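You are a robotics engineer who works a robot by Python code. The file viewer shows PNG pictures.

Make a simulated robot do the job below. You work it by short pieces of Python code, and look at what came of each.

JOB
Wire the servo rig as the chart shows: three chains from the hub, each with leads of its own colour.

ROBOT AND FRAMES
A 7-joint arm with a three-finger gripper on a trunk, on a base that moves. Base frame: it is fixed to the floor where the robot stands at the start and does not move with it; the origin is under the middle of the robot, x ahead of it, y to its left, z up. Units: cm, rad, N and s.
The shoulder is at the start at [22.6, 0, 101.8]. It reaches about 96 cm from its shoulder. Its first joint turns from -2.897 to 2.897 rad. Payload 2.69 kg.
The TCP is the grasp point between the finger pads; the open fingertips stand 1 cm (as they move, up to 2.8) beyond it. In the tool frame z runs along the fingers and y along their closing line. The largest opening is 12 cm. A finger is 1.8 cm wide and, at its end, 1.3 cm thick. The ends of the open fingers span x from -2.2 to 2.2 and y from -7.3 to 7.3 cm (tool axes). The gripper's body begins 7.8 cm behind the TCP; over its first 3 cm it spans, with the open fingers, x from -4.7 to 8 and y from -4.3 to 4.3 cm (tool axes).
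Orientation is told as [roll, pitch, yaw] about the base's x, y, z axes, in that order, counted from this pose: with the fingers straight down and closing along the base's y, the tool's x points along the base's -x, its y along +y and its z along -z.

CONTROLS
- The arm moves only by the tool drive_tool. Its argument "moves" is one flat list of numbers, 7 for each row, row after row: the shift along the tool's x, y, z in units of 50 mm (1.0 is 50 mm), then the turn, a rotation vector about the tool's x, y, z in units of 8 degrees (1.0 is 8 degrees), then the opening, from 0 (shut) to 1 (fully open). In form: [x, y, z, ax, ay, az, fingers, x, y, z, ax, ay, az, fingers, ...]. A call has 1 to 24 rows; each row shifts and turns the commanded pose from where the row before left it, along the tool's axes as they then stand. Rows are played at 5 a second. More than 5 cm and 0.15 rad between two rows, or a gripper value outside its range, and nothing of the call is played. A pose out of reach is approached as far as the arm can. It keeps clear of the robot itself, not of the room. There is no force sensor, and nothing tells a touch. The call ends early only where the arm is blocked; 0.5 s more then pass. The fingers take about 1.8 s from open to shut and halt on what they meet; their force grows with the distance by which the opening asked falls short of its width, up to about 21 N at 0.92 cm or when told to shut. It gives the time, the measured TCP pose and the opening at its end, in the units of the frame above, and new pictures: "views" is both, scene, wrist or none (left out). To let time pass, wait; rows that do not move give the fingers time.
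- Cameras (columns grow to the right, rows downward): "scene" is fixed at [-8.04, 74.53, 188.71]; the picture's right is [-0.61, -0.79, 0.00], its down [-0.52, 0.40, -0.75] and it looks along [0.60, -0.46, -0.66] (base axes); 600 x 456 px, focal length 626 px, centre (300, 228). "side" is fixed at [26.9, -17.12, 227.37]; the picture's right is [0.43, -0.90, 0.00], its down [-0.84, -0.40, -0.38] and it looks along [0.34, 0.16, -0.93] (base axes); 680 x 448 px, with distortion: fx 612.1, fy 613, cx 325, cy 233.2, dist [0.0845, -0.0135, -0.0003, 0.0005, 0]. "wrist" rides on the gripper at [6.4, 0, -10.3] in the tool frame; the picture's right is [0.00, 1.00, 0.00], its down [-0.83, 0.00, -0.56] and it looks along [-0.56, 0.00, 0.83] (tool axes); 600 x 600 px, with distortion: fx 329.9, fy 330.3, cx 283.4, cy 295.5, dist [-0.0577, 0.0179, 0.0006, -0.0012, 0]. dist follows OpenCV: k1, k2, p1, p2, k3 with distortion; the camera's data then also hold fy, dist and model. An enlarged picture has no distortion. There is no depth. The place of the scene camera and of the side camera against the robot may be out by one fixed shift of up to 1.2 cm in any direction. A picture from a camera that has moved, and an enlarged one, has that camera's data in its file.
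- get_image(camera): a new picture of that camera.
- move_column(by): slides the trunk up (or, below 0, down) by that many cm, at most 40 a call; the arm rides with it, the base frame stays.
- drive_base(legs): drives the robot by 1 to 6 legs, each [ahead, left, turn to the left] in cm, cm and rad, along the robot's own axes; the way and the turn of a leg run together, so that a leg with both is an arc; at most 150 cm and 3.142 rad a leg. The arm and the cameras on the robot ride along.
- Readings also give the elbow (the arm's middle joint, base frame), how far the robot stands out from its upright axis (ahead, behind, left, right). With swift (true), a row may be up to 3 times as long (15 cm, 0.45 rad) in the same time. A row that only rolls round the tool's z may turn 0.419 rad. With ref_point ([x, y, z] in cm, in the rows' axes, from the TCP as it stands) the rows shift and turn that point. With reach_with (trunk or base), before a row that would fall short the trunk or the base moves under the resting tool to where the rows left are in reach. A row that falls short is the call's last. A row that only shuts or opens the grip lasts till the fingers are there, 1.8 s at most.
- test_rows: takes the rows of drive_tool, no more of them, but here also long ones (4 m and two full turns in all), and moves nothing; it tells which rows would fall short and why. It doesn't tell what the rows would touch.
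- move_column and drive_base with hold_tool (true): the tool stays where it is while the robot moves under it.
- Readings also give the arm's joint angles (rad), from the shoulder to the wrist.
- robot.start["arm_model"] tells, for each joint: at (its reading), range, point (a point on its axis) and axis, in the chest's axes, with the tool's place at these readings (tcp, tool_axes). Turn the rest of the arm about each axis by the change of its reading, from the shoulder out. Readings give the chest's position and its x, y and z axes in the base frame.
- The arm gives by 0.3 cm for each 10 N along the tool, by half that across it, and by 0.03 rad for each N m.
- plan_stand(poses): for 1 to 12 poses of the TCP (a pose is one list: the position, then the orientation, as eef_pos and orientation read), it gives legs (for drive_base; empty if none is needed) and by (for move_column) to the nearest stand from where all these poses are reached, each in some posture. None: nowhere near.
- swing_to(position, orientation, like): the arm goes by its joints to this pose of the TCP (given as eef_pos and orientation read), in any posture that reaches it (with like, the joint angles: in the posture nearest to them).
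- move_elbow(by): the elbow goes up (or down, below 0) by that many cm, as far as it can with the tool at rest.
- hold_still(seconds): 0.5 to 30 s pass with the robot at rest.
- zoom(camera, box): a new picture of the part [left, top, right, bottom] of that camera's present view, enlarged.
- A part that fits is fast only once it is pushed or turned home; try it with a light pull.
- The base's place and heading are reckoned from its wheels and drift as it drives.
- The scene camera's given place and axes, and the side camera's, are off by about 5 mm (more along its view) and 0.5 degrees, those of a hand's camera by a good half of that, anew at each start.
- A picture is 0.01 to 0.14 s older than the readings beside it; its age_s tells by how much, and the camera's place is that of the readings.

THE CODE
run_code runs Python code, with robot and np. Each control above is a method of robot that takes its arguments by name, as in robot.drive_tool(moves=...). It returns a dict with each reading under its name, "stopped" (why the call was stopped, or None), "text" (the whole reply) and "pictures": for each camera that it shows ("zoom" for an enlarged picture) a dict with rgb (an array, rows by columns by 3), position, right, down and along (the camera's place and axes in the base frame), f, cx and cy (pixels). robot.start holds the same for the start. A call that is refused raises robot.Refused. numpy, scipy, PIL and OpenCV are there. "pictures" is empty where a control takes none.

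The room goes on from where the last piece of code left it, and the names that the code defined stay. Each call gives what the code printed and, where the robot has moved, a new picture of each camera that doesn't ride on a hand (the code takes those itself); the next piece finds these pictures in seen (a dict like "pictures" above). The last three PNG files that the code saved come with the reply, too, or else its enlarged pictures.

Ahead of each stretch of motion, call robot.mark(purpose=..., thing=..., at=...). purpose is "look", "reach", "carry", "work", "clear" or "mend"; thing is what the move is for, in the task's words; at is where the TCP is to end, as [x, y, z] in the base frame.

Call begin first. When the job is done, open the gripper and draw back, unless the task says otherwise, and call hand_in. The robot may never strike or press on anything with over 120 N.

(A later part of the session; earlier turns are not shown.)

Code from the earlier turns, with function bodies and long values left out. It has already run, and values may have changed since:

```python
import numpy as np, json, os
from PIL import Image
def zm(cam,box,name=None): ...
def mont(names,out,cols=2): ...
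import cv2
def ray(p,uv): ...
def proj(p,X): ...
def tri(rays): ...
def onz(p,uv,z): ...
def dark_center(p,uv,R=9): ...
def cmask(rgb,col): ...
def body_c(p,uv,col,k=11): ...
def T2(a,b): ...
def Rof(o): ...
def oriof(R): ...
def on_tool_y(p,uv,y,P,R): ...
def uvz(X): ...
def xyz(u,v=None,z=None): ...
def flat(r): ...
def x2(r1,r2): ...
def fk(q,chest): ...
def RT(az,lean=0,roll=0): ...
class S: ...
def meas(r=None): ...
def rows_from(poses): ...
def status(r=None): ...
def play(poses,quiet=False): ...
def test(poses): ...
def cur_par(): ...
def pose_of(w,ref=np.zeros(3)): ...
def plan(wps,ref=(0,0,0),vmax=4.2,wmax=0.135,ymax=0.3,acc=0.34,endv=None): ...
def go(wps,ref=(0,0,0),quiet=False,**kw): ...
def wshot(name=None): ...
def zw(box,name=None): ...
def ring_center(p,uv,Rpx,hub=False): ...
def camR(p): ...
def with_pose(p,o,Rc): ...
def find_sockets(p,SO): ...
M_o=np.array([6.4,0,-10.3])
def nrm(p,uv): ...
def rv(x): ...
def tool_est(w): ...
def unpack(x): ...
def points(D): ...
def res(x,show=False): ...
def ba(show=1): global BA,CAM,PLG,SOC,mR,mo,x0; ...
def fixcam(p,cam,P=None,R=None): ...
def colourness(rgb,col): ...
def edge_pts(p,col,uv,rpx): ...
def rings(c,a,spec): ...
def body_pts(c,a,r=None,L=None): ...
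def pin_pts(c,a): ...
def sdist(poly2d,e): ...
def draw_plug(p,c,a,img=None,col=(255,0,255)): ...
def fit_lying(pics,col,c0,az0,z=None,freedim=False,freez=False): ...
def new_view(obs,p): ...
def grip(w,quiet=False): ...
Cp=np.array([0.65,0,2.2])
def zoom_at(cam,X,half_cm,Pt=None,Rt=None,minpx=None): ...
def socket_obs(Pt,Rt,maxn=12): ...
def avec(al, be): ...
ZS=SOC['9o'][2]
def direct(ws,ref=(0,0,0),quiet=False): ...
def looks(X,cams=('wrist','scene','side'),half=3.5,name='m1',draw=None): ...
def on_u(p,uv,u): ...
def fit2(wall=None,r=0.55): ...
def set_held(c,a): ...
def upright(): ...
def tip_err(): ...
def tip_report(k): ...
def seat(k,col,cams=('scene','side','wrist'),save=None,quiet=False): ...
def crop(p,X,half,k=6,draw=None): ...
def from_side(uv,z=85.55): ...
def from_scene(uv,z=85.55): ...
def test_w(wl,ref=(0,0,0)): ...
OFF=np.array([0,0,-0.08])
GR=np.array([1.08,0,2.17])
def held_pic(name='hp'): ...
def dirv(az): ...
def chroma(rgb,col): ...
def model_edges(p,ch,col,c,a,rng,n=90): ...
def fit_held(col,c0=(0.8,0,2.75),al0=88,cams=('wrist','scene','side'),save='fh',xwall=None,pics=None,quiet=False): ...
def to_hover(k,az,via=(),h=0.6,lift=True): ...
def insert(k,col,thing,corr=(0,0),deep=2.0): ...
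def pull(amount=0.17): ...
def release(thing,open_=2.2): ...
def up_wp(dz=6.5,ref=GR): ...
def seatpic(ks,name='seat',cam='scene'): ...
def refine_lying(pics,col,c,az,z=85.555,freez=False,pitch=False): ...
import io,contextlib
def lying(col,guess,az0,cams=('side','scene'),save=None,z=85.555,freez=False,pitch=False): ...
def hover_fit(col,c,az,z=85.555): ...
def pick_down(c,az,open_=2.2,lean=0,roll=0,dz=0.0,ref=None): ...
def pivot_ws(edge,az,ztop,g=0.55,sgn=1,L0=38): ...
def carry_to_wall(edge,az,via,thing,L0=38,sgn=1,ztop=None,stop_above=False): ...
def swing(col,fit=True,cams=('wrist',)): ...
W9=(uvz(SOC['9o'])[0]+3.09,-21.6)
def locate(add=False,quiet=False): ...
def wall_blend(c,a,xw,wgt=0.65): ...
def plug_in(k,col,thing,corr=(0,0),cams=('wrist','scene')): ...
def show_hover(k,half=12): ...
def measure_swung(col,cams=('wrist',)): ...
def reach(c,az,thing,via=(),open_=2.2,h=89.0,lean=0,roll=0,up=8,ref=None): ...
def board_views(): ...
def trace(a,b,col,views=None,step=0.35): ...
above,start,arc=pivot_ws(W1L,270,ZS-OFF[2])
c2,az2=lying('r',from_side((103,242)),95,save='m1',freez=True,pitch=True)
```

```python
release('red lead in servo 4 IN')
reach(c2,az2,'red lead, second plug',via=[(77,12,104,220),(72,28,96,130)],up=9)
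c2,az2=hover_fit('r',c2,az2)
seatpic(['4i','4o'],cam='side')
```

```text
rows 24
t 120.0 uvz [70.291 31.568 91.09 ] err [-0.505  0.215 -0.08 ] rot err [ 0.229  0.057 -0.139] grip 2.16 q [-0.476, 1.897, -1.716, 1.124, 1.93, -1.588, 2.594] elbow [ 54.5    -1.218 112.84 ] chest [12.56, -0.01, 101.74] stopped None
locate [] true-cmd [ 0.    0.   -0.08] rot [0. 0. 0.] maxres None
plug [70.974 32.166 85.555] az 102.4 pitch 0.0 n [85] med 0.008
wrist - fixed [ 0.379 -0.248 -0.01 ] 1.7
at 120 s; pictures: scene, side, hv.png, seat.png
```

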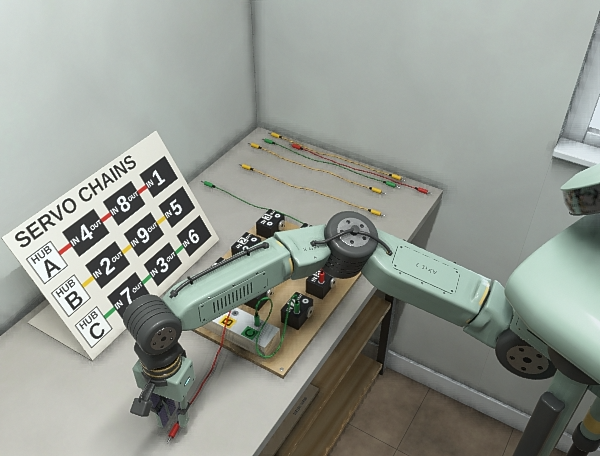

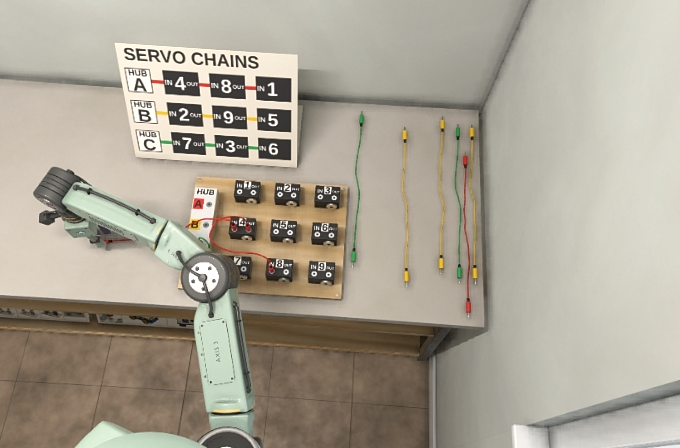

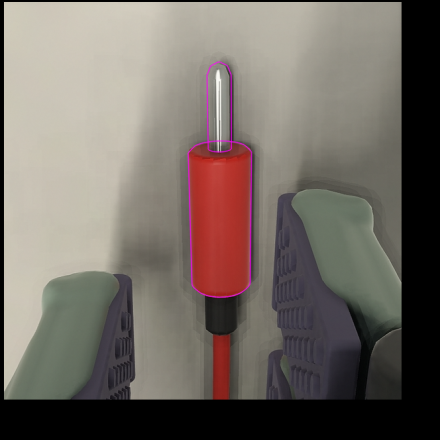

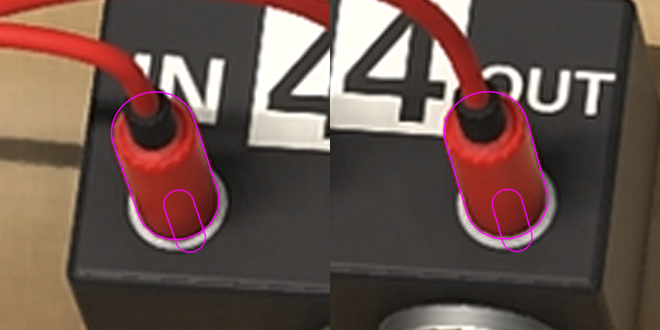

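```python
r=robot.get_image(camera='wrist');print(r['text']);print(uvz(r['pictures']['wrist']['position']-(S.P+S.R@M_o)))
c2b,az2b=hover_fit('r',c2,az2);os.remove('hv.png')
c2f,az2f=lying('r',c2,az2,('scene',))
print(S.last['text'])
```

```text
taken
[-0.397  0.247  0.08 ]
locate [] true-cmd [ 0.    0.   -0.08] rot [0. 0. 0.] maxres None
plug [70.973 32.167 85.555] az 102.4 pitch 0.0 n [85] med 0.007
wrist - fixed [-0.001  0.002  0.   ] -0.0
plug [70.601 32.417 85.555] az 102.0 pitch 0.0 n [88] med 0.016
t: 120.0
eef_pos: [54.26, 54.71, 91.09]
orientation: [-0.004, 0.001, -1.014]
grip_width: 2.16
joint angles: [-0.476, 1.897, -1.716, 1.124, 1.93, -1.588, 2.594]
elbow: [51.3, 18.44, 112.84]
joints allow a turn about the tool's z of: [0.524, -5.585]
trunk travel left (down, up): [-59.5, 1.8]
robot x, y, heading: [-0.12, -0.2, -0.001]
stands out: [60.6, 30.6, 62.8, 30.6]
chest position: [12.56, -0.01, 101.74]
chest axes: [[1.0, 0.0, 0.0], [0.0, 1.0, 0.0001], [0.0, -0.0001, 1.0]]
at 120 s; pictures: 567_zoom.png, 568_zoom.png
```

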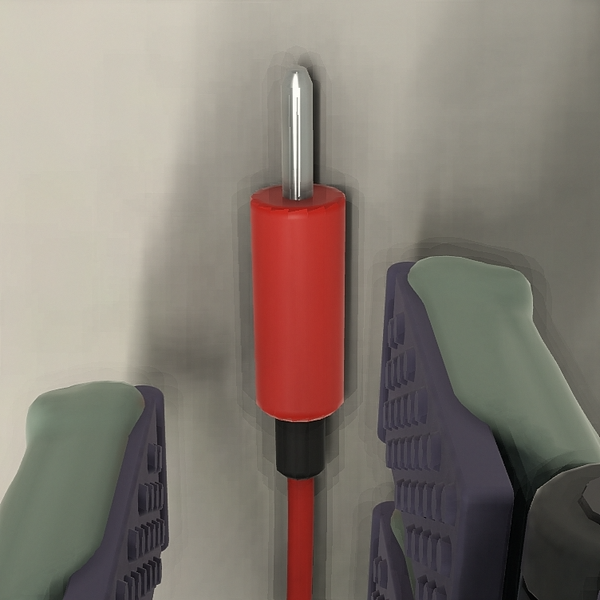

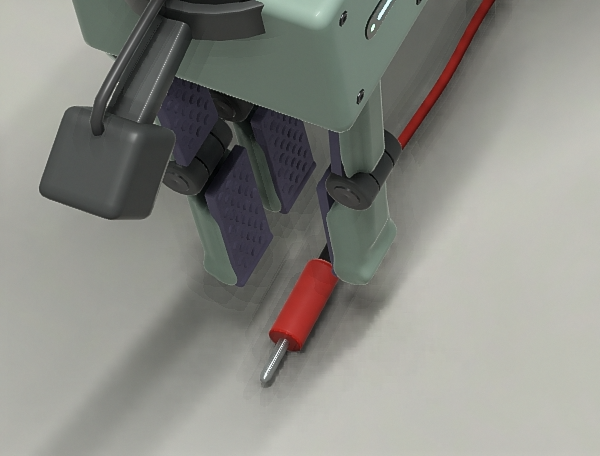

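```python
def in_hand(col,ref,z_guess):
    """lying plug seen from the hand; the hand's true height is taken from S.Pt"""
    c0=S.Pt+S.Rt@ref;c0[2]=z_guess
    with contextlib.redirect_stdout(io.StringIO()): return lying(col,c0,S.par[3]+(0 if ref[0]>0 else 180),('wrist',),save='hv',z=z_guess)
def grab(col,c_fix,c_wr,az,open_=2.2,lean=0,roll=0,dz=0.0,ref=None,z=85.555):
    """c_fix: from the fixed cameras, c_wr: from the hand camera at the hover"""
    ref=GR if ref is None else ref
    e=uvz((S.Pt+S.Rt@ref)-(S.P+S.R@ref));t=0.5*(uvz(c_wr)-e)+0.5*(uvz(c_fix)-OFF)
    go([[t[0],t[1],z+0.35-0.5*(e[2]+OFF[2]),az,lean,roll,open_]],ref,quiet=True)
    locate(quiet=True)
    ez=(S.Pt-S.P)[2]
    if S.nobs==0:
        r=robot.get_image(camera='wrist')['pictures']['wrist']
        ez=(OFF[2]+(meas()[0]-S.P)[2]+0.08+(r['position']-(S.P+S.R@M_o))[2])/3;S.Pt[2]=S.P[2]+ez
    c,a2=in_hand(col,ref,z)
    d=uvz(c-(S.Pt+S.Rt@ref));print('plug - grip point',d,'az',round(a2,1),'ez',round(ez,2))
    t=uvz(S.P+S.R@ref)+d;t[2]=z+dz-max(ez,-0.15)-0.03
    a2=S.par[3]+(a2-S.par[3]+90)%180-90
    w=[t[0],t[1],t[2],a2,lean,roll,open_]
    direct([w,w[:6]+[0]],ref);held_pic(ref=ref)
def held_pic(name='hp',ref=None):
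    ref=GR if ref is None else ref
    S.Pt,S.Rt=S.P+OFF,S.R
    p=fixcam(zm('wrist',[215,150,355,290] if ref[0]>0 else [215,210,355,350]),'wrist',S.Pt,S.Rt)
    im=draw_plug(p,S.Pt+S.Rt@ref,S.Rt@np.array([np.sign(ref[0]),0,0]))
    Image.fromarray(cv2.resize(im,(440,440),interpolation=cv2.INTER_AREA)).save(name+'.png')
grab('r',c2f,c2,102.2)
```

```text
plug - grip point [-0.079  0.112 -0.437] az 102.6 ez 0.01
t 121.8 uvz [70.808 31.379 87.62 ] err [-0.136  0.03  -0.068] rot err [ 0.057 -0.    -0.194] grip 1.08 q [-0.468, 1.861, -1.751, 1.15, 1.909, -1.531, 2.566] elbow [ 55.298  -1.29  111.66 ] chest [12.73, 0.05, 101.94] stopped None
at 122 s; pictures: scene, side, hv.png, hp.png
```

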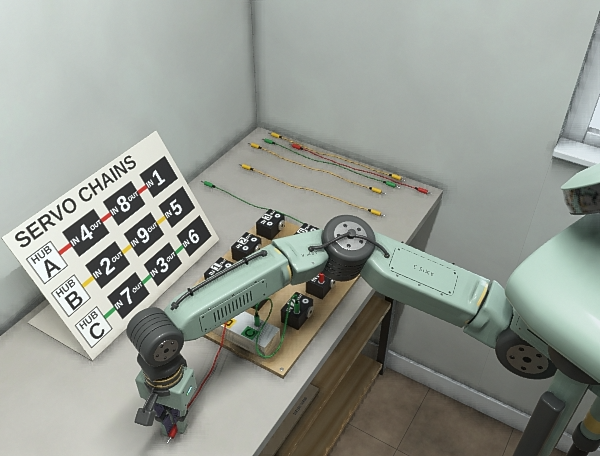

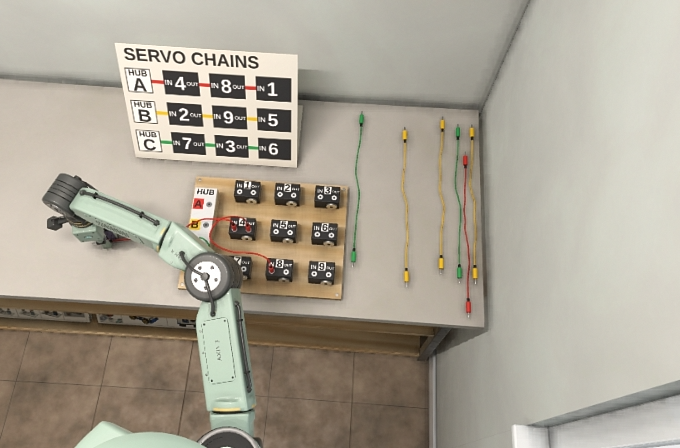

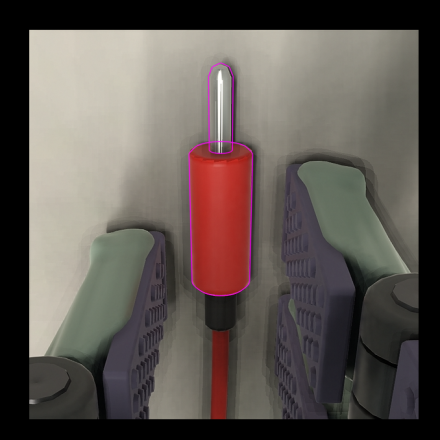

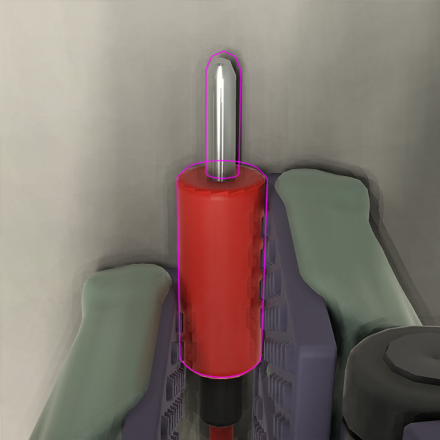

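```python
WH=(82.0,uvz(SOC['B'])[1]-1.44)
carry_to_wall(WH,90,[(73,27,98,98,10),(78,14,111,92,22),(82,5,104,90,35)],'red lead, second plug to hub A',stop_above=True)
LK=looks(xyz(78,3,94),('wrist','scene','side'),half=14)
```

```text
Traceback (most recent call last):
  File "code68", line 2, in <module>
    carry_to_wall(WH,90,[(73,27,98,98,10),(78,14,111,92,22),(82,5,104,90,35)],'red lead, second plug to hub A',stop_above=True)
    ~~~~~~~~~~~~~^^^^^^^^^^^^^^^^^^^^^^^^^^^^^^^^^^^^^^^^^^^^^^^^^^^^^^^^^^^^^^^^^^^^^^^^^^^^^^^^^^^^^^^^^^^^^^^^^^^^^^^^^^^^^^
  File "code48", line 19, in carry_to_wall
    if 'every row' not in tt: raise RuntimeError(tt)
                              ^^^^^^^^^^^^^^^^^^^^^^
RuntimeError: would fall short: row 4, 5, 6 (row 4: joint 2, 6 at its end (1 is at the shoulder); short by 2.0 cm and 0.017 rad; another posture of the arm reaches the last pose; with reach_with the robot looks for a place from which the rows are in reach)
at 122 s; pictures: scene, side
```

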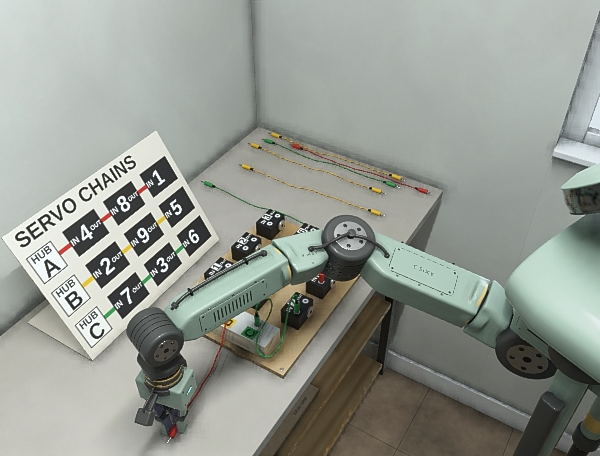

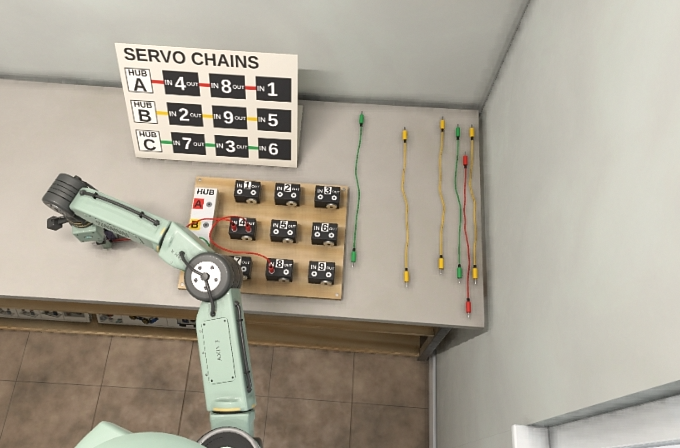

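```python
def try_wall(edge,az,via,L0=38,sgn=1):
    above,start,arc=pivot_ws(edge,az,ZS-OFF[2],L0=L0,sgn=sgn);ref=Cp*[sgn,1,1]
    t=uvz(S.P+S.R@ref)
    wps=[[t[0],t[1],t[2]+3,S.par[3],S.par[4]+2*sgn,S.par[5],0]]+[list(v)+[0,0] if len(v)==5 else list(v) for v in via]+[above,start]
    poses,_=plan(wps,ref,wmax=0.145)
    allp=poses[::-2][::-1]+[pose_of(np.array(w,float),ref) for w in ([start]+arc)[::3]]
    return len(poses),test(allp[-24:])[:200]
print(try_wall(WH,90,[(74,25,98,98,5),(79,10,106,92,10),(82,3,101,90,28)]))
print(try_wall(WH,90,[(74,25,98,98,5),(79,10,104,92,8),(82,3,99,90,25)],L0=33))
print(try_wall((81,WH[1]),90,[(74,25,96,98,5),(79,10,101,92,8),(81,3,98,90,25)],L0=33))
WHR=(uvz(SOC['A'])[0]+4.25,8.3)
print(try_wall(WHR,180,[(74,27,98,115,8),(82,14,112,155,28),(88,8.3,103,178,38)]))
```

```text
(15, 'every row is in reach')
(14, 'every row is in reach')
(14, 'every row is in reach')
(18, 'every row is in reach')
at 122 s; pictures: scene, side
```

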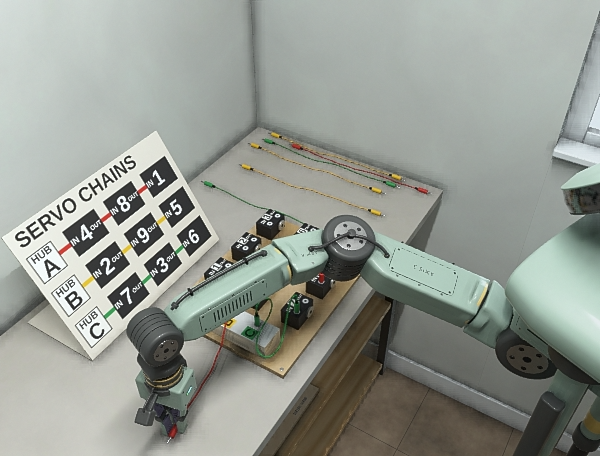

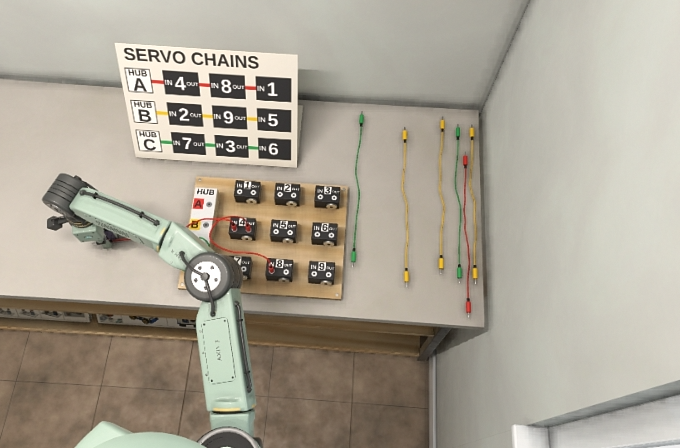

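```python
carry_to_wall(WH,90,[(74,25,98,98,5),(79,10,106,92,10),(82,3,101,90,28)],'red lead, second plug to hub A',stop_above=True)
LK=looks(xyz(78,3,94),('wrist','scene','side'),half=14)
```

```text
rows 14
t 125.1 uvz [81.888  3.681 96.25 ] err [-0.112  0.407 -0.175] rot err [-0.079  0.07   0.119] grip 1.08 q [-0.342, 1.993, -2.002, 0.941, 1.677, -1.967, 2.29] elbow [ 54.129  -5.801 115.37 ] chest [12.56, -0.07, 101.72] stopped None
locate ['5i', '5o', '7o', '8o', 'B', '9i', '9o'] true-cmd [-0.059  0.291 -0.155] rot [-0.083  0.113  0.117] maxres 0.008
at 125 s; pictures: scene, side, m1.png
```

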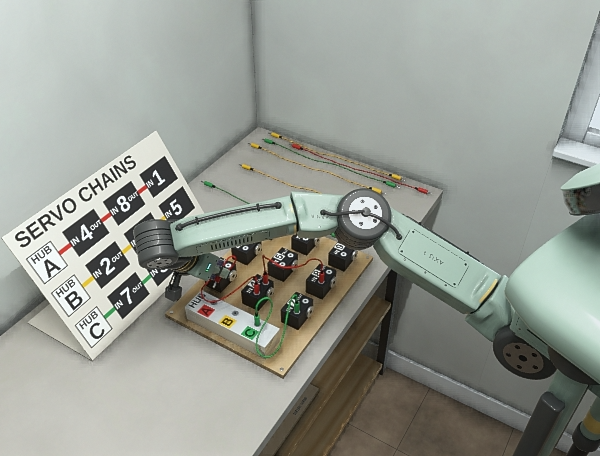

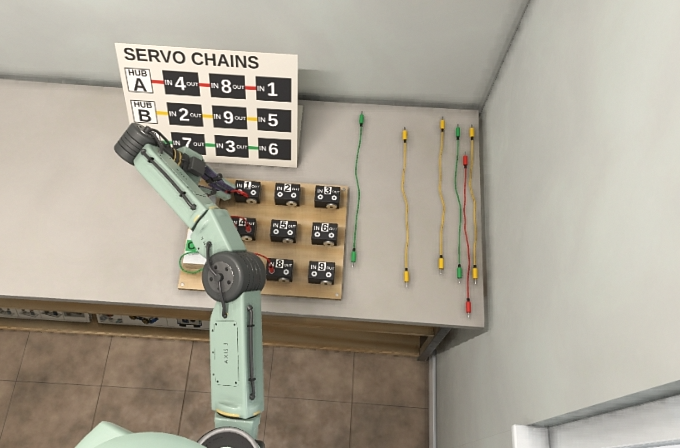

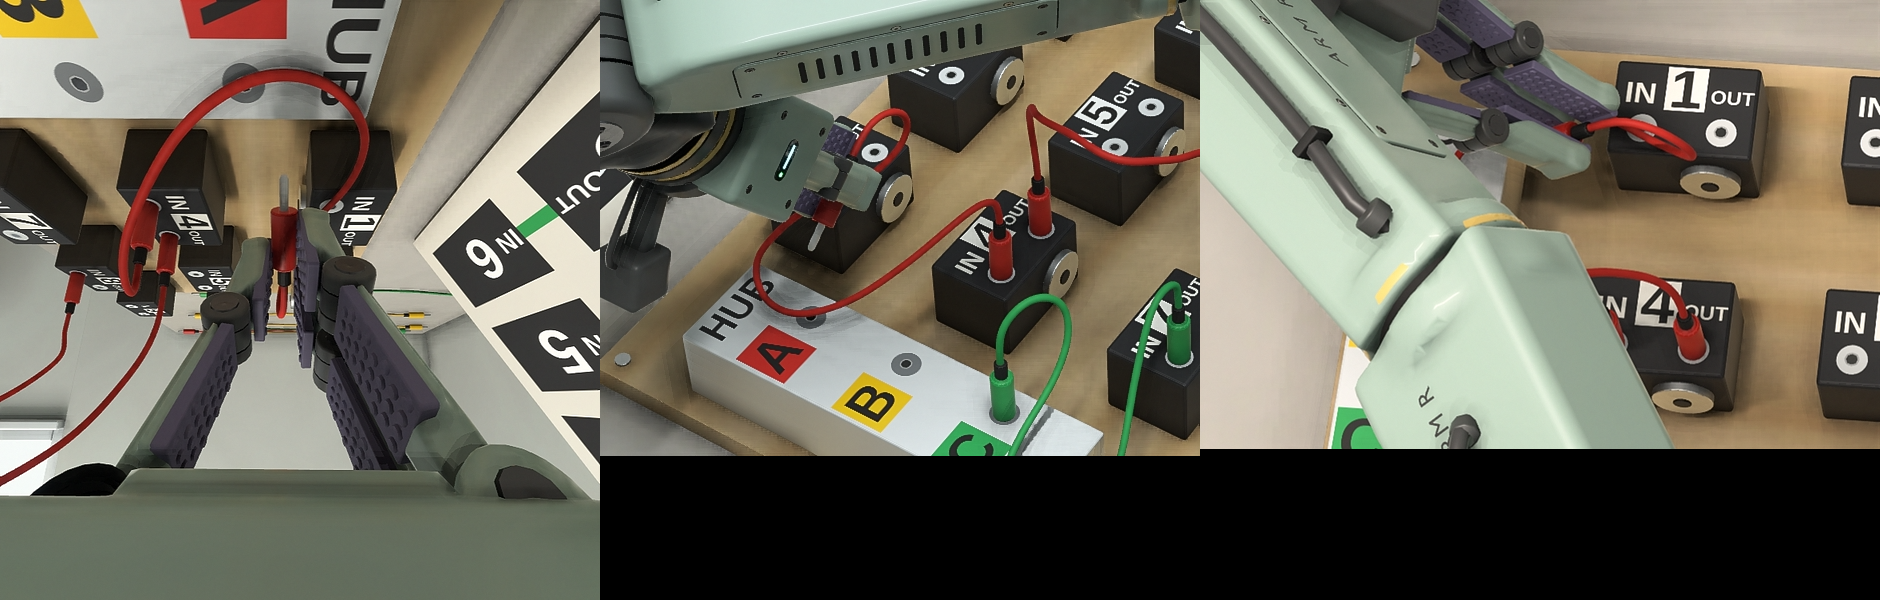

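```python
swing('r',fit=False);measure_swung('r',cams=('wrist','scene'))
LK=looks(xyz(79,3,94),('wrist','scene','side'),half=11)
```

```text
t 127.9 uvz [81.909  4.433 94.68 ] err [-0.118  0.164 -0.029] rot err [ 0.172 -0.172  0.208] grip 1.08 q [0.021, 1.937, -1.665, 1.147, 1.943, -1.642, 2.327] elbow [ 53.827 -17.889 114.45 ] chest [12.63, 0.07, 102.04] stopped None
locate ['A', 'B', '2i', '2o', '8o'] true-cmd [-0.028  0.064  0.078] rot [ 0.141 -0.262  0.065] maxres 0.004
pin by wall [0.997 0.012 5.171]
held c [ 0.853 -0.009  2.573] alpha,beta [85.7  0.2] tip [ 1.053 -0.001  5.266] n [78, 82] med 0.022
mono x 1.046 wall x 1.017 -> c [ 0.847 -0.009  2.588] tip [ 1.047 -0.     5.281]
at 128 s; pictures: scene, side, fh.png, m1.png
```

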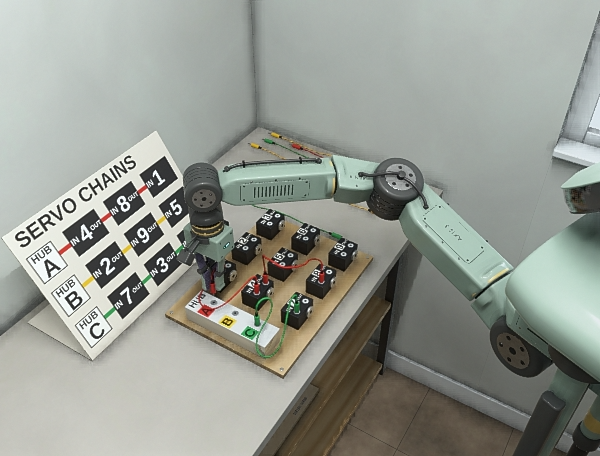

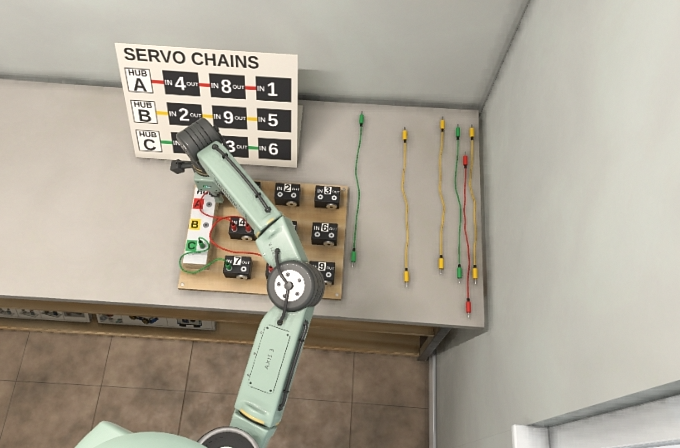

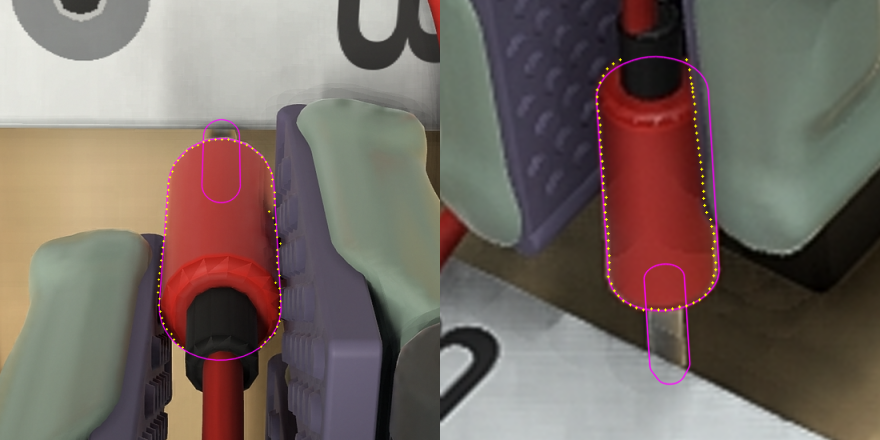

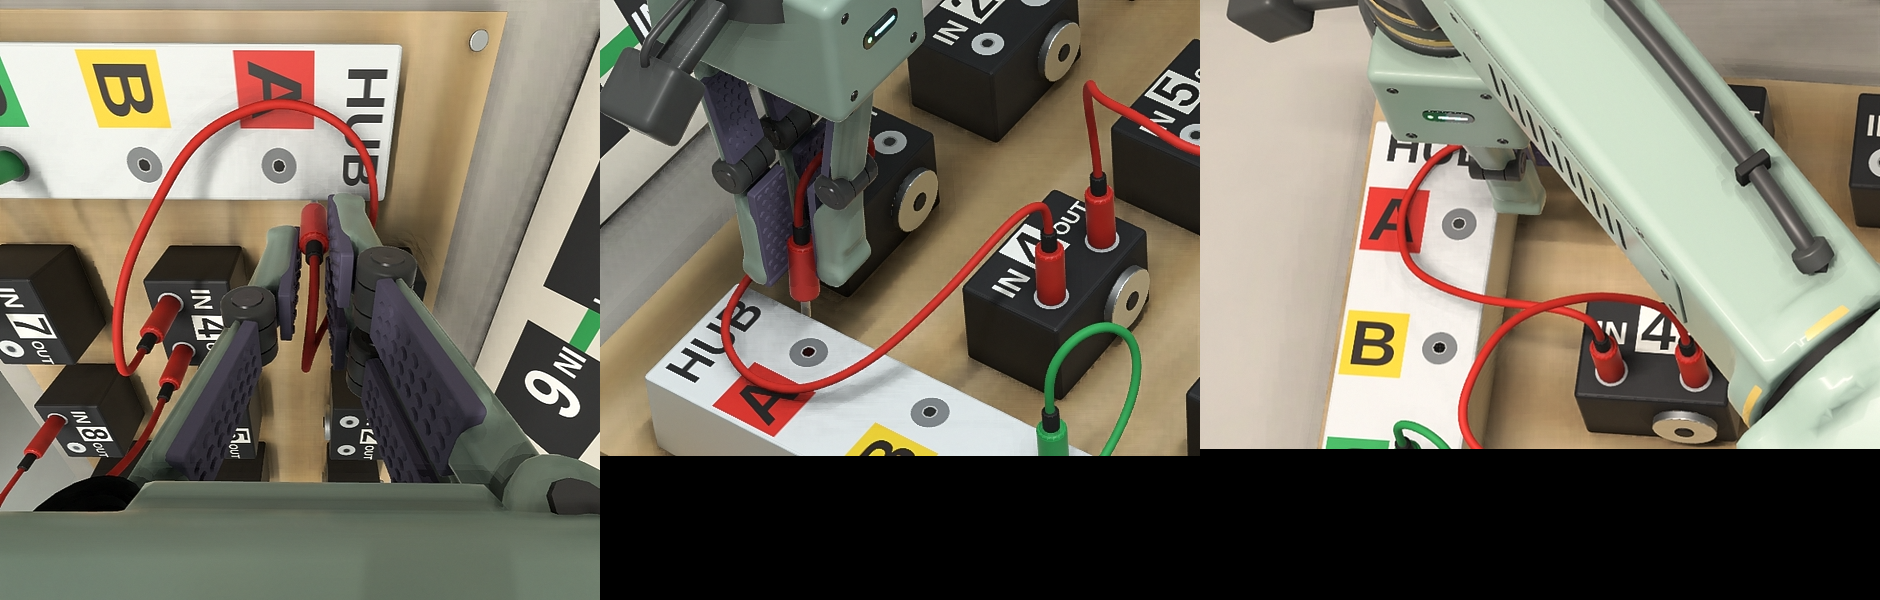

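```python
robot.mark(purpose='carry',thing='red lead, second plug to hub A',at=list(SOC['A']+[0,0,6]))
to_hover('A',90,h=0.5)
show_hover('A',half=9)
```

```text
rows 3
t 128.9 uvz [80.4    6.386 96.1  ] err [-0.136  0.006 -0.014] rot err [ 0.071 -0.242 -0.075] grip 1.08 q [-0.033, 1.991, -1.7, 1.161, 1.958, -1.679, 2.377] elbow [ 53.223 -15.642 116.26 ] chest [12.6, -0.09, 101.77] stopped None
locate ['7o', '2o', '6i', '8o', '3i'] true-cmd [-0.02   0.071  0.021] rot [ 0.048 -0.134 -0.041] maxres 0.003
tip - socket [-0.025  0.058  0.599] axis [ 0.001  0.002 -1.   ]
at 129 s; pictures: scene, side, m1.png
```

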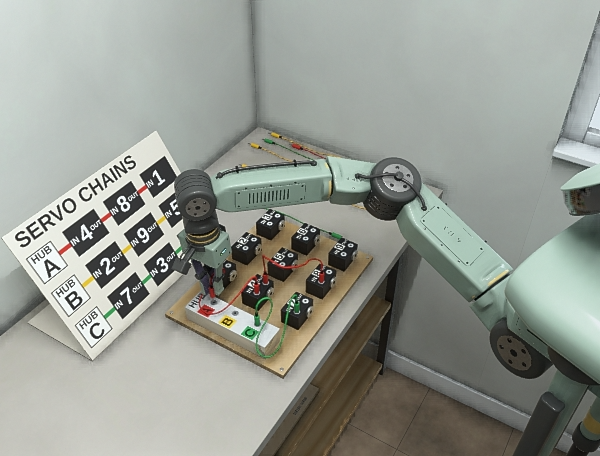

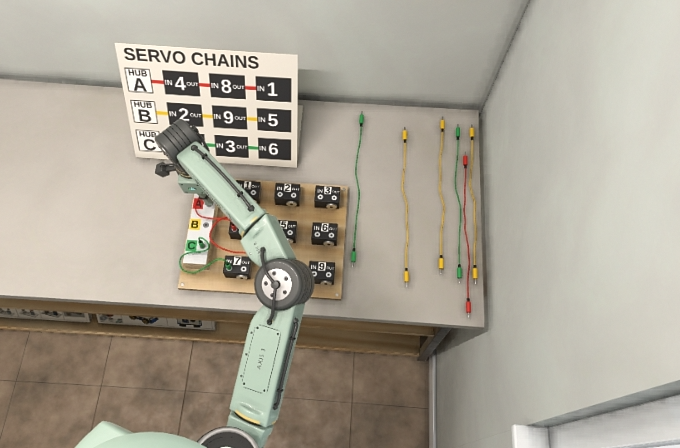

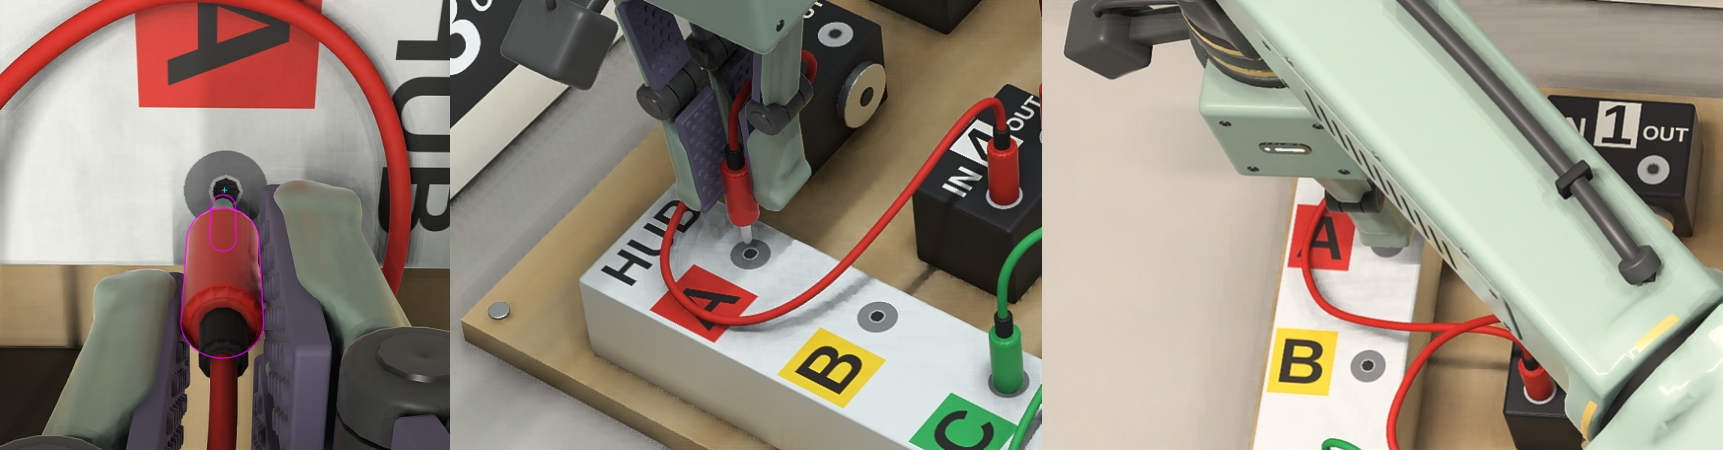

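```python
print(plug_in('A','r','red lead: plug into hub A',corr=(0.03,0)))
```

```text
locate ['7o', '2o', '5o', '8o'] true-cmd [-0.072  0.023  0.491] rot [-0.243  0.112  0.056] maxres 0.006
tip - socket [ 0.007 -0.025 -1.527] axis [ 0.005  0.004 -1.   ]
held c [ 0.89  -0.008  2.442] alpha,beta [85.8 -0. ] tip [ 1.086 -0.01   5.135] n [78, 82] med 0.027
lag 0.47 shoulder over socket [-0.005  0.021  0.016]
pull: hand rose 0.02 lag -0.15
True
at 131 s; pictures: scene, side, fh.png
```

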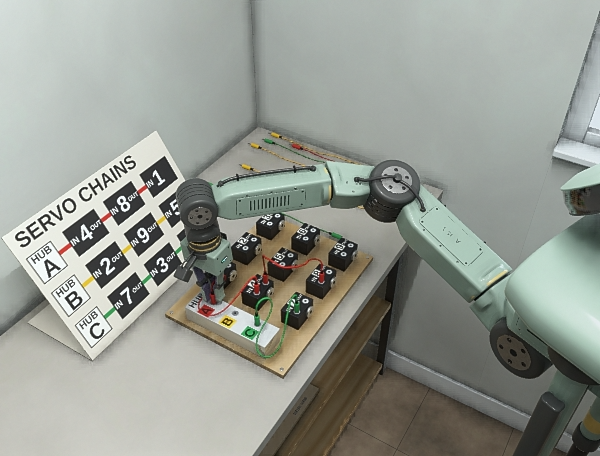

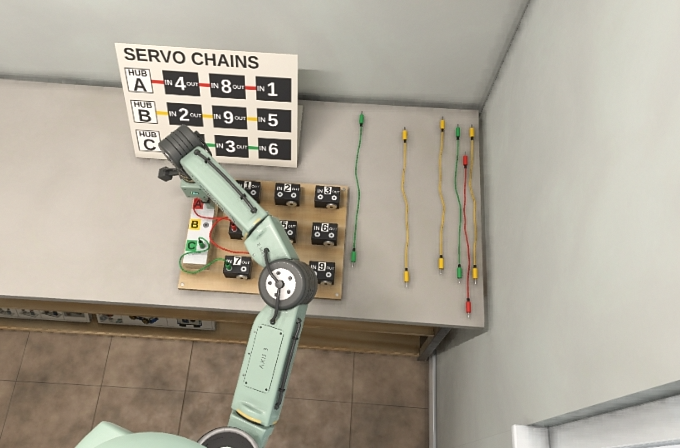

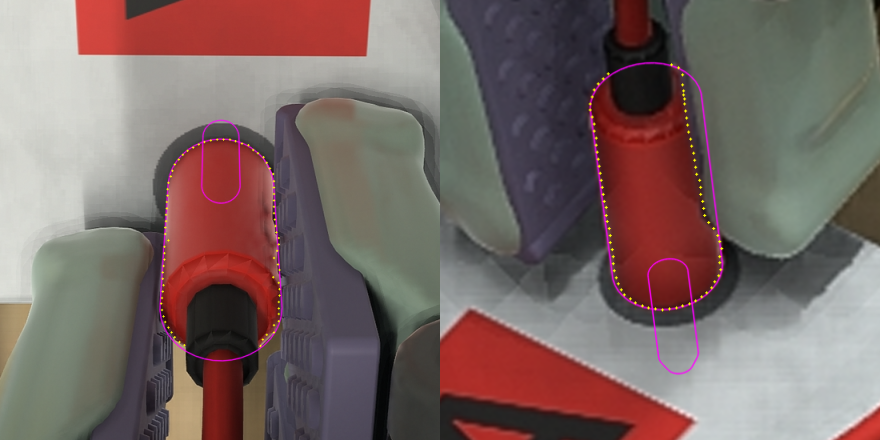

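```python
release('red lead in hub A')
c1=PLG['Y1n'].copy();az1=180
reach(c1,az1,'yellow lead, first plug',via=[(80,-12,104,120),(uvz(c1)[0]+1,-38,96,170)],up=8)
c1f,_=lying('y',c1,az1,('scene',))
c1,az1=hover_fit('y',c1,az1)
seatpic(['A','4i'])
bv=board_views();trace('A','4i','r');trace('4o','8i','r')
Image.fromarray(np.concatenate([bv[0]['rgb'][:449],bv[1]['rgb'][:449]],1)).save('m1.png')
```

```text
rows 17
t 135.4 uvz [ 68.128 -42.285  91.03 ] err [ 0.048 -0.178 -0.14 ] rot err [-0.057  0.057 -0.205] grip 2.14 q [0.976, 1.744, -1.442, 1.405, 1.726, -1.726, 0.082] elbow [ 32.388 -41.879 108.66 ] chest [12.66, 0.06, 102.02] stopped None
plug [ 66.965 -42.115  85.555] az 181.1 pitch 0.0 n [90] med 0.016
locate [] true-cmd [ 0.    0.   -0.08] rot [0. 0. 0.] maxres None
plug [ 66.909 -41.965  85.555] az 181.3 pitch 0.0 n [81] med 0.007
wrist - fixed [-0.091  0.141 -0.004] 1.3
A 4i len 21.8 (80.5,7.2,94.0) (81.7,7.4,93.6) (82.4,8.2,92.4) (82.4,9.3,91.3) (81.5,10.2,90.7) (80.0,10.3,90.6) (78.4,10.1,90.6) (77.3,9.2,91.1) (76.5,8.1,91.8) (76.2,6.6,92.0) (76.2,5.0,92.1) (76.0,3.6,92.7) (75.6,2.4,93.6) (75.3,1.2,94.5) (74.5,0.2,94.0)
4o 8i len 34.6 (74.5,-3.4,94.0) (74.5,-3.0,96.4) (74.0,-2.2,98.6) (73.1,-1.2,100.7) (72.0,0.3,102.3) (70.4,1.6,103.6) (68.2,2.3,104.2) (65.9,2.0,104.0) (64.7,0.1,103.1) (64.4,-2.0,102.0) (64.9,-3.9,100.5) (65.3,-6.1,99.5) (65.4,-8.1,98.0) (64.9,-9.7,96.3) (64.4,-10.1,94.0)
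at 135 s; pictures: scene, side, hv.png, seat.png, m1.png
```

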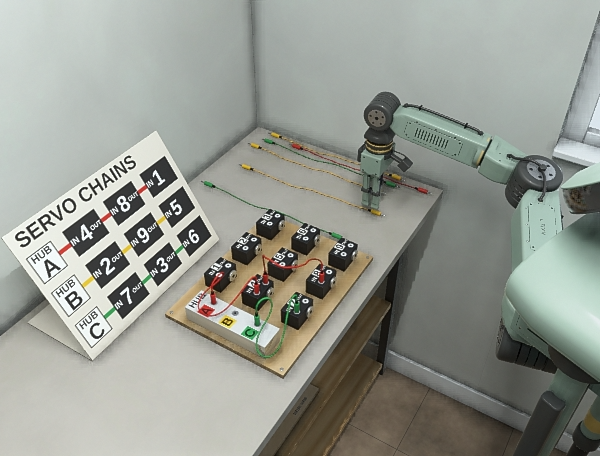

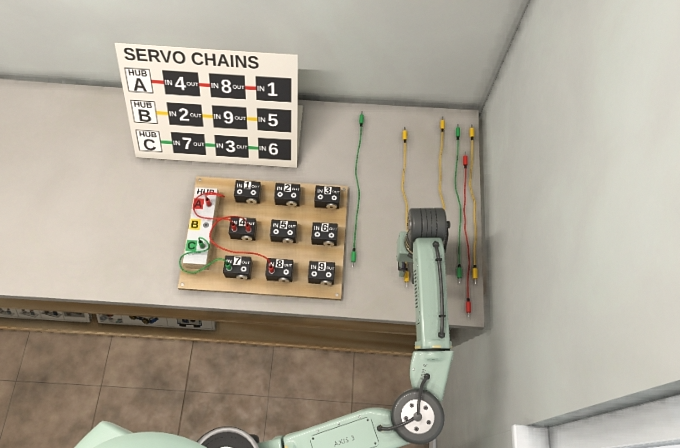

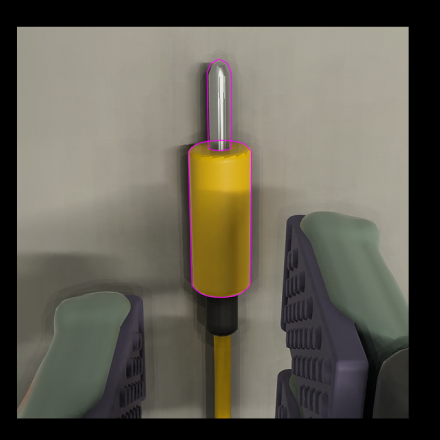

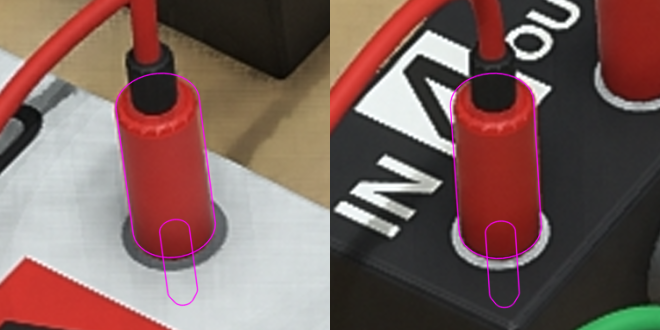

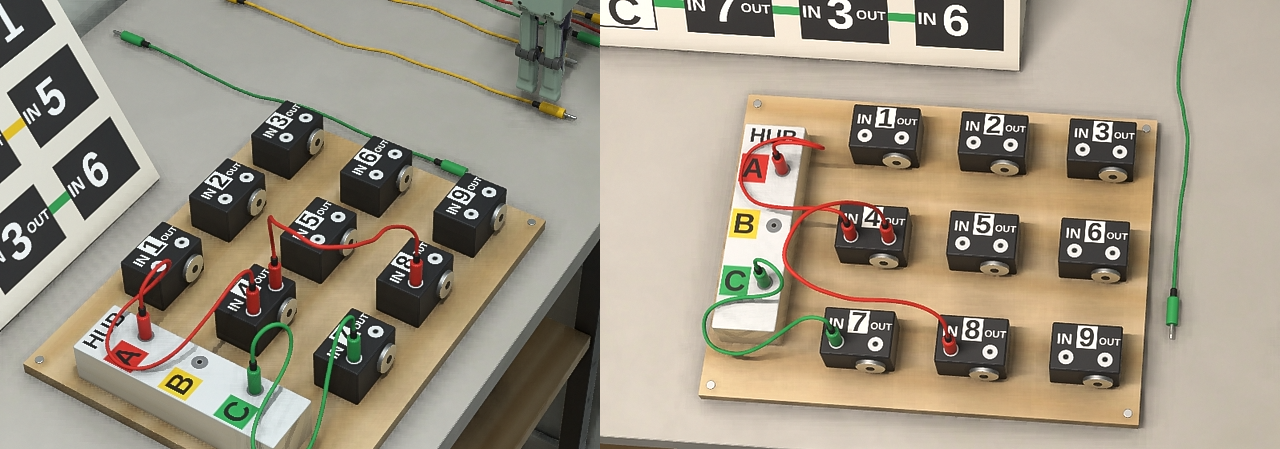

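```python
grab('y',c1f,c1,az1)
W6=(uvz(SOC['6o'])[0]+3.09,-22.0)
print(try_wall(W6,180,[(67,-42,103,180,12),(67,-40.5,114,180,25),(76,-28,104,180,35)]))
```

```text
plug - grip point [-0.043  0.014 -0.453] az 181.6 ez 0.02
t 137.2 uvz [ 68.031 -41.979  87.69 ] err [0.057 0.015 0.018] rot err [-0.115  0.057  0.01 ] grip 1.08 q [0.99, 1.709, -1.484, 1.445, 1.7, -1.676, 0.073] elbow [ 32.314 -42.183 106.95 ] chest [12.66, -0.02, 102.01] stopped None
(17, 'every row is in reach')
at 137 s; pictures: scene, side, hv.png, hp.png
```

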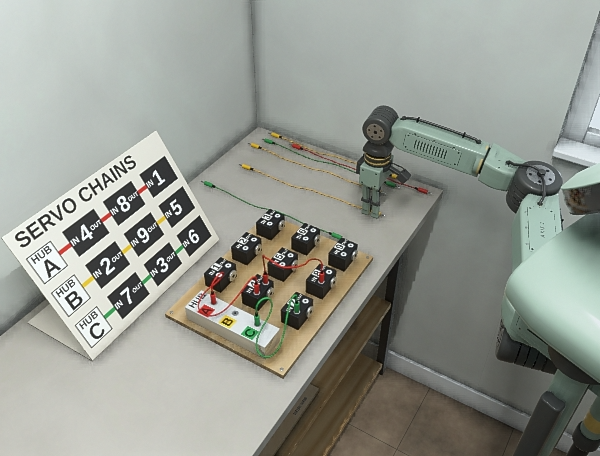

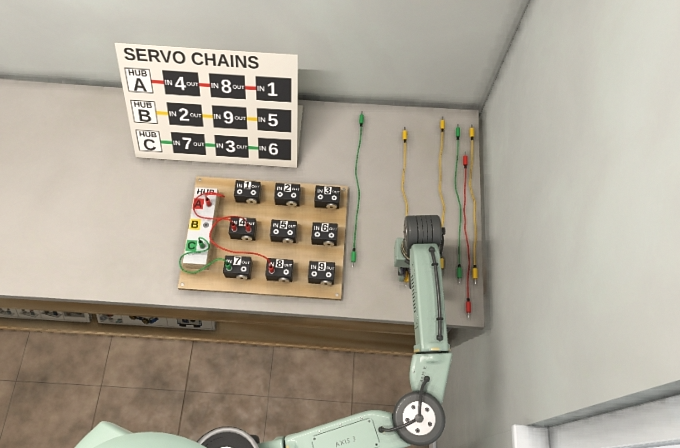

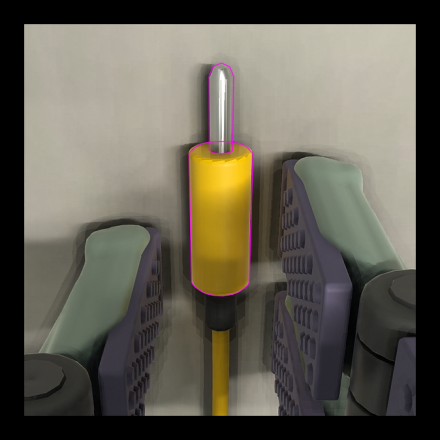

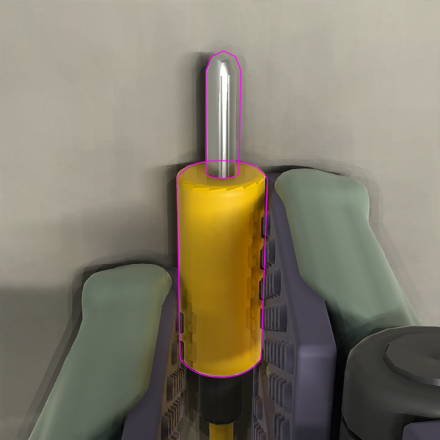

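```python
carry_to_wall(W9,180,[(66.5,-42,103,180,12),(65,-41,114,180,25),(69,-29,104,180,35)],'yellow lead, first plug to servo 2 IN')
swing('y',fit=False);measure_swung('y')
robot.mark(purpose='carry',thing='yellow lead, first plug to servo 2 IN',at=list(SOC['2i']+[0,0,6]))
to_hover('2i',130,via=[(76,-16.5,ZS+3,158)],h=0.5)
show_hover('2i')
```

```text
rows 17
t 141.1 uvz [ 70.142 -21.629  93.54 ] err [ 0.25  -0.029  0.05 ] rot err [0.27 0.07 0.2 ] grip 1.08 q [1.134, 1.733, -1.344, 2.217, 1.367, -1.175, 0.824] elbow [ 27.06  -43.279 108.23 ] chest [12.58, -0.08, 101.65] stopped None
locate ['5i', '5o', '9i', '9o', '2i', '1i', '1o'] true-cmd [0.181 0.035 0.148] rot [0.39  0.028 0.173] maxres 0.056
t 143.7 uvz [ 68.708 -21.624  94.5  ] err [-0.    -0.013 -0.057] rot err [-0.    -0.401 -0.09 ] grip 1.08 q [0.827, 1.89, -1.419, 1.735, 1.908, -1.655, 0.579] elbow [ 36.673 -38.514 113.32 ] chest [12.71, 0.01, 101.81] stopped None
locate ['9i', '9o', '8o', '5i', '5o', '3i', '3o', '1i', '1o'] true-cmd [ 0.061 -0.035  0.041] rot [-0.03  -0.379 -0.18 ] maxres 0.029
pin by wall [0.894 0.046 4.981]
held c [ 0.733 -0.005  2.818] alpha,beta [88.8  0.4] tip [0.791 0.015 5.517] n [54] med 0.018
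mono x 0.779 wall x 0.914 -> c [ 0.809 -0.005  2.631] tip [0.867 0.014 5.331]
rows 9
t 146.2 uvz [ 84.984 -10.434  96.16 ] err [-0.072  0.115  0.037] rot err [ 0.133 -0.233 -0.177] grip 1.08 q [0.188, 1.939, -1.672, 1.021, 1.916, -1.686, 1.335] elbow [ 51.678 -23.138 114.25 ] chest [12.66, -0.01, 101.81] stopped None
locate ['1i', '1o', '5i', '5o', '3i', '6i', '3o'] true-cmd [-0.023  0.187  0.077] rot [ 0.151 -0.175 -0.139] maxres 0.003
tip - socket [-0.025  0.164  0.655] axis [-0.005  0.001 -1.   ]
at 146 s; pictures: scene, side, fh.png, m1.png
```

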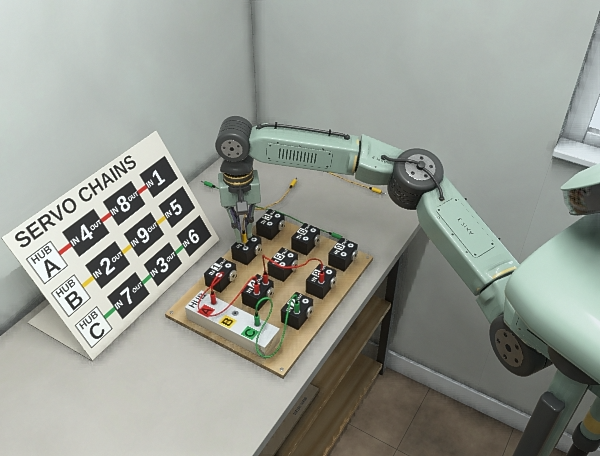

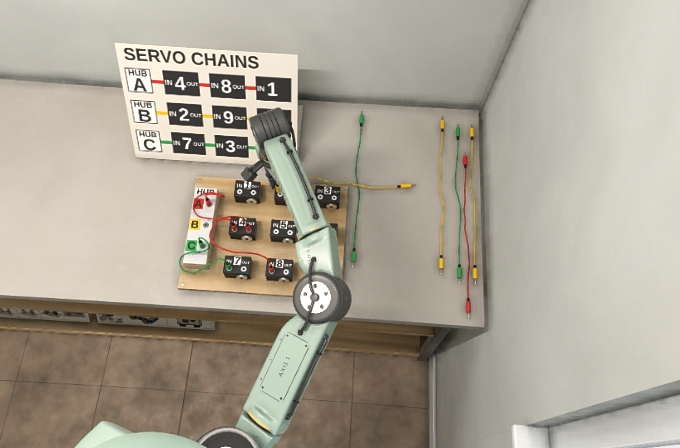

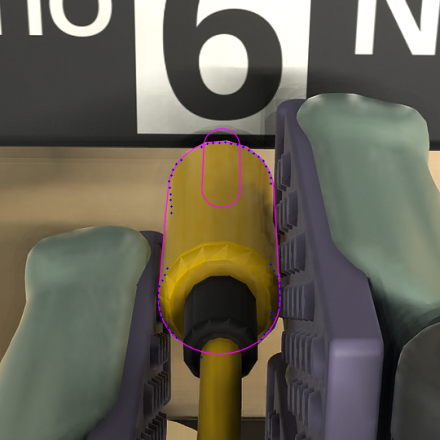

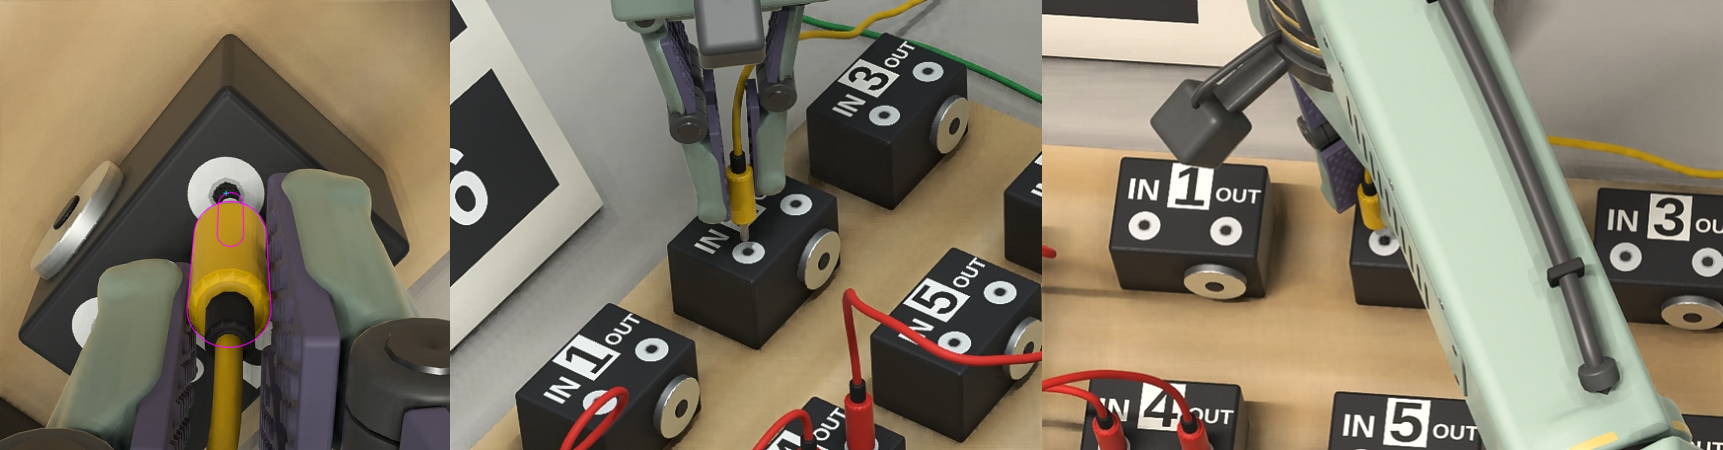

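```python
c,a=fit_held('y',S.c,88.8,cams=('wrist','scene'))
c2,az2=lying('y',from_side((405,186)),275,save='m1',freez=True,pitch=True)
cu=uvz(c2)
for roll in (0,-5,5):
    print(roll,test_w([[cu[0]-4,cu[1]+6,100,220,0,0,2],[cu[0],cu[1],89,az2,0,roll,2],[cu[0],cu[1],85.55,az2,0,roll,2]],GR))
```

```text
held c [ 0.816 -0.007  2.617] alpha,beta [89.8  0. ] tip [ 0.827 -0.006  5.317] n [73, 80] med 0.025
plug [ 91.401 -41.491  85.605] az 280.2 pitch -0.9 n [90, 77] med 0.006
0 ('would fall short: row 2, 3, 4, 5 (row 2: the arm is stretched; short by 7.3 cm and 0.471 rad; no clear posture reaches the last pose from here; it does with the base 20.0 cm ahead and 0.0 to the left; it does with the tool turned by [-0.122, -0.506, 0.0] rad about the base axes; with reach_with the robot looks for a place from w', [0, 0, 1, 1, 2])
-5 ('would fall short: row 2, 3, 4, 5 (row 2: the arm is stretched; short by 7.3 cm and 0.471 rad; no clear posture reaches the last pose from here; it does with the base 20.0 cm ahead and 0.0 to the left; with reach_with the robot looks for a place from which the rows are in reach)', [0, 0, 1, 1, 2])
5 ('would fall short: row 2, 3, 4, 5 (row 2: the arm is stretched; short by 7.3 cm and 0.471 rad; no clear posture reaches the last pose from here; it does with the base 10.0 cm ahead and 0.0 to the left; it does with the tool turned by [0.279, -0.454, 0.0] rad about the base axes; with reach_with the robot looks for a place from wh', [0, 0, 1, 1, 2])
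at 146 s; pictures: scene, side, fh.png, m1.png
```

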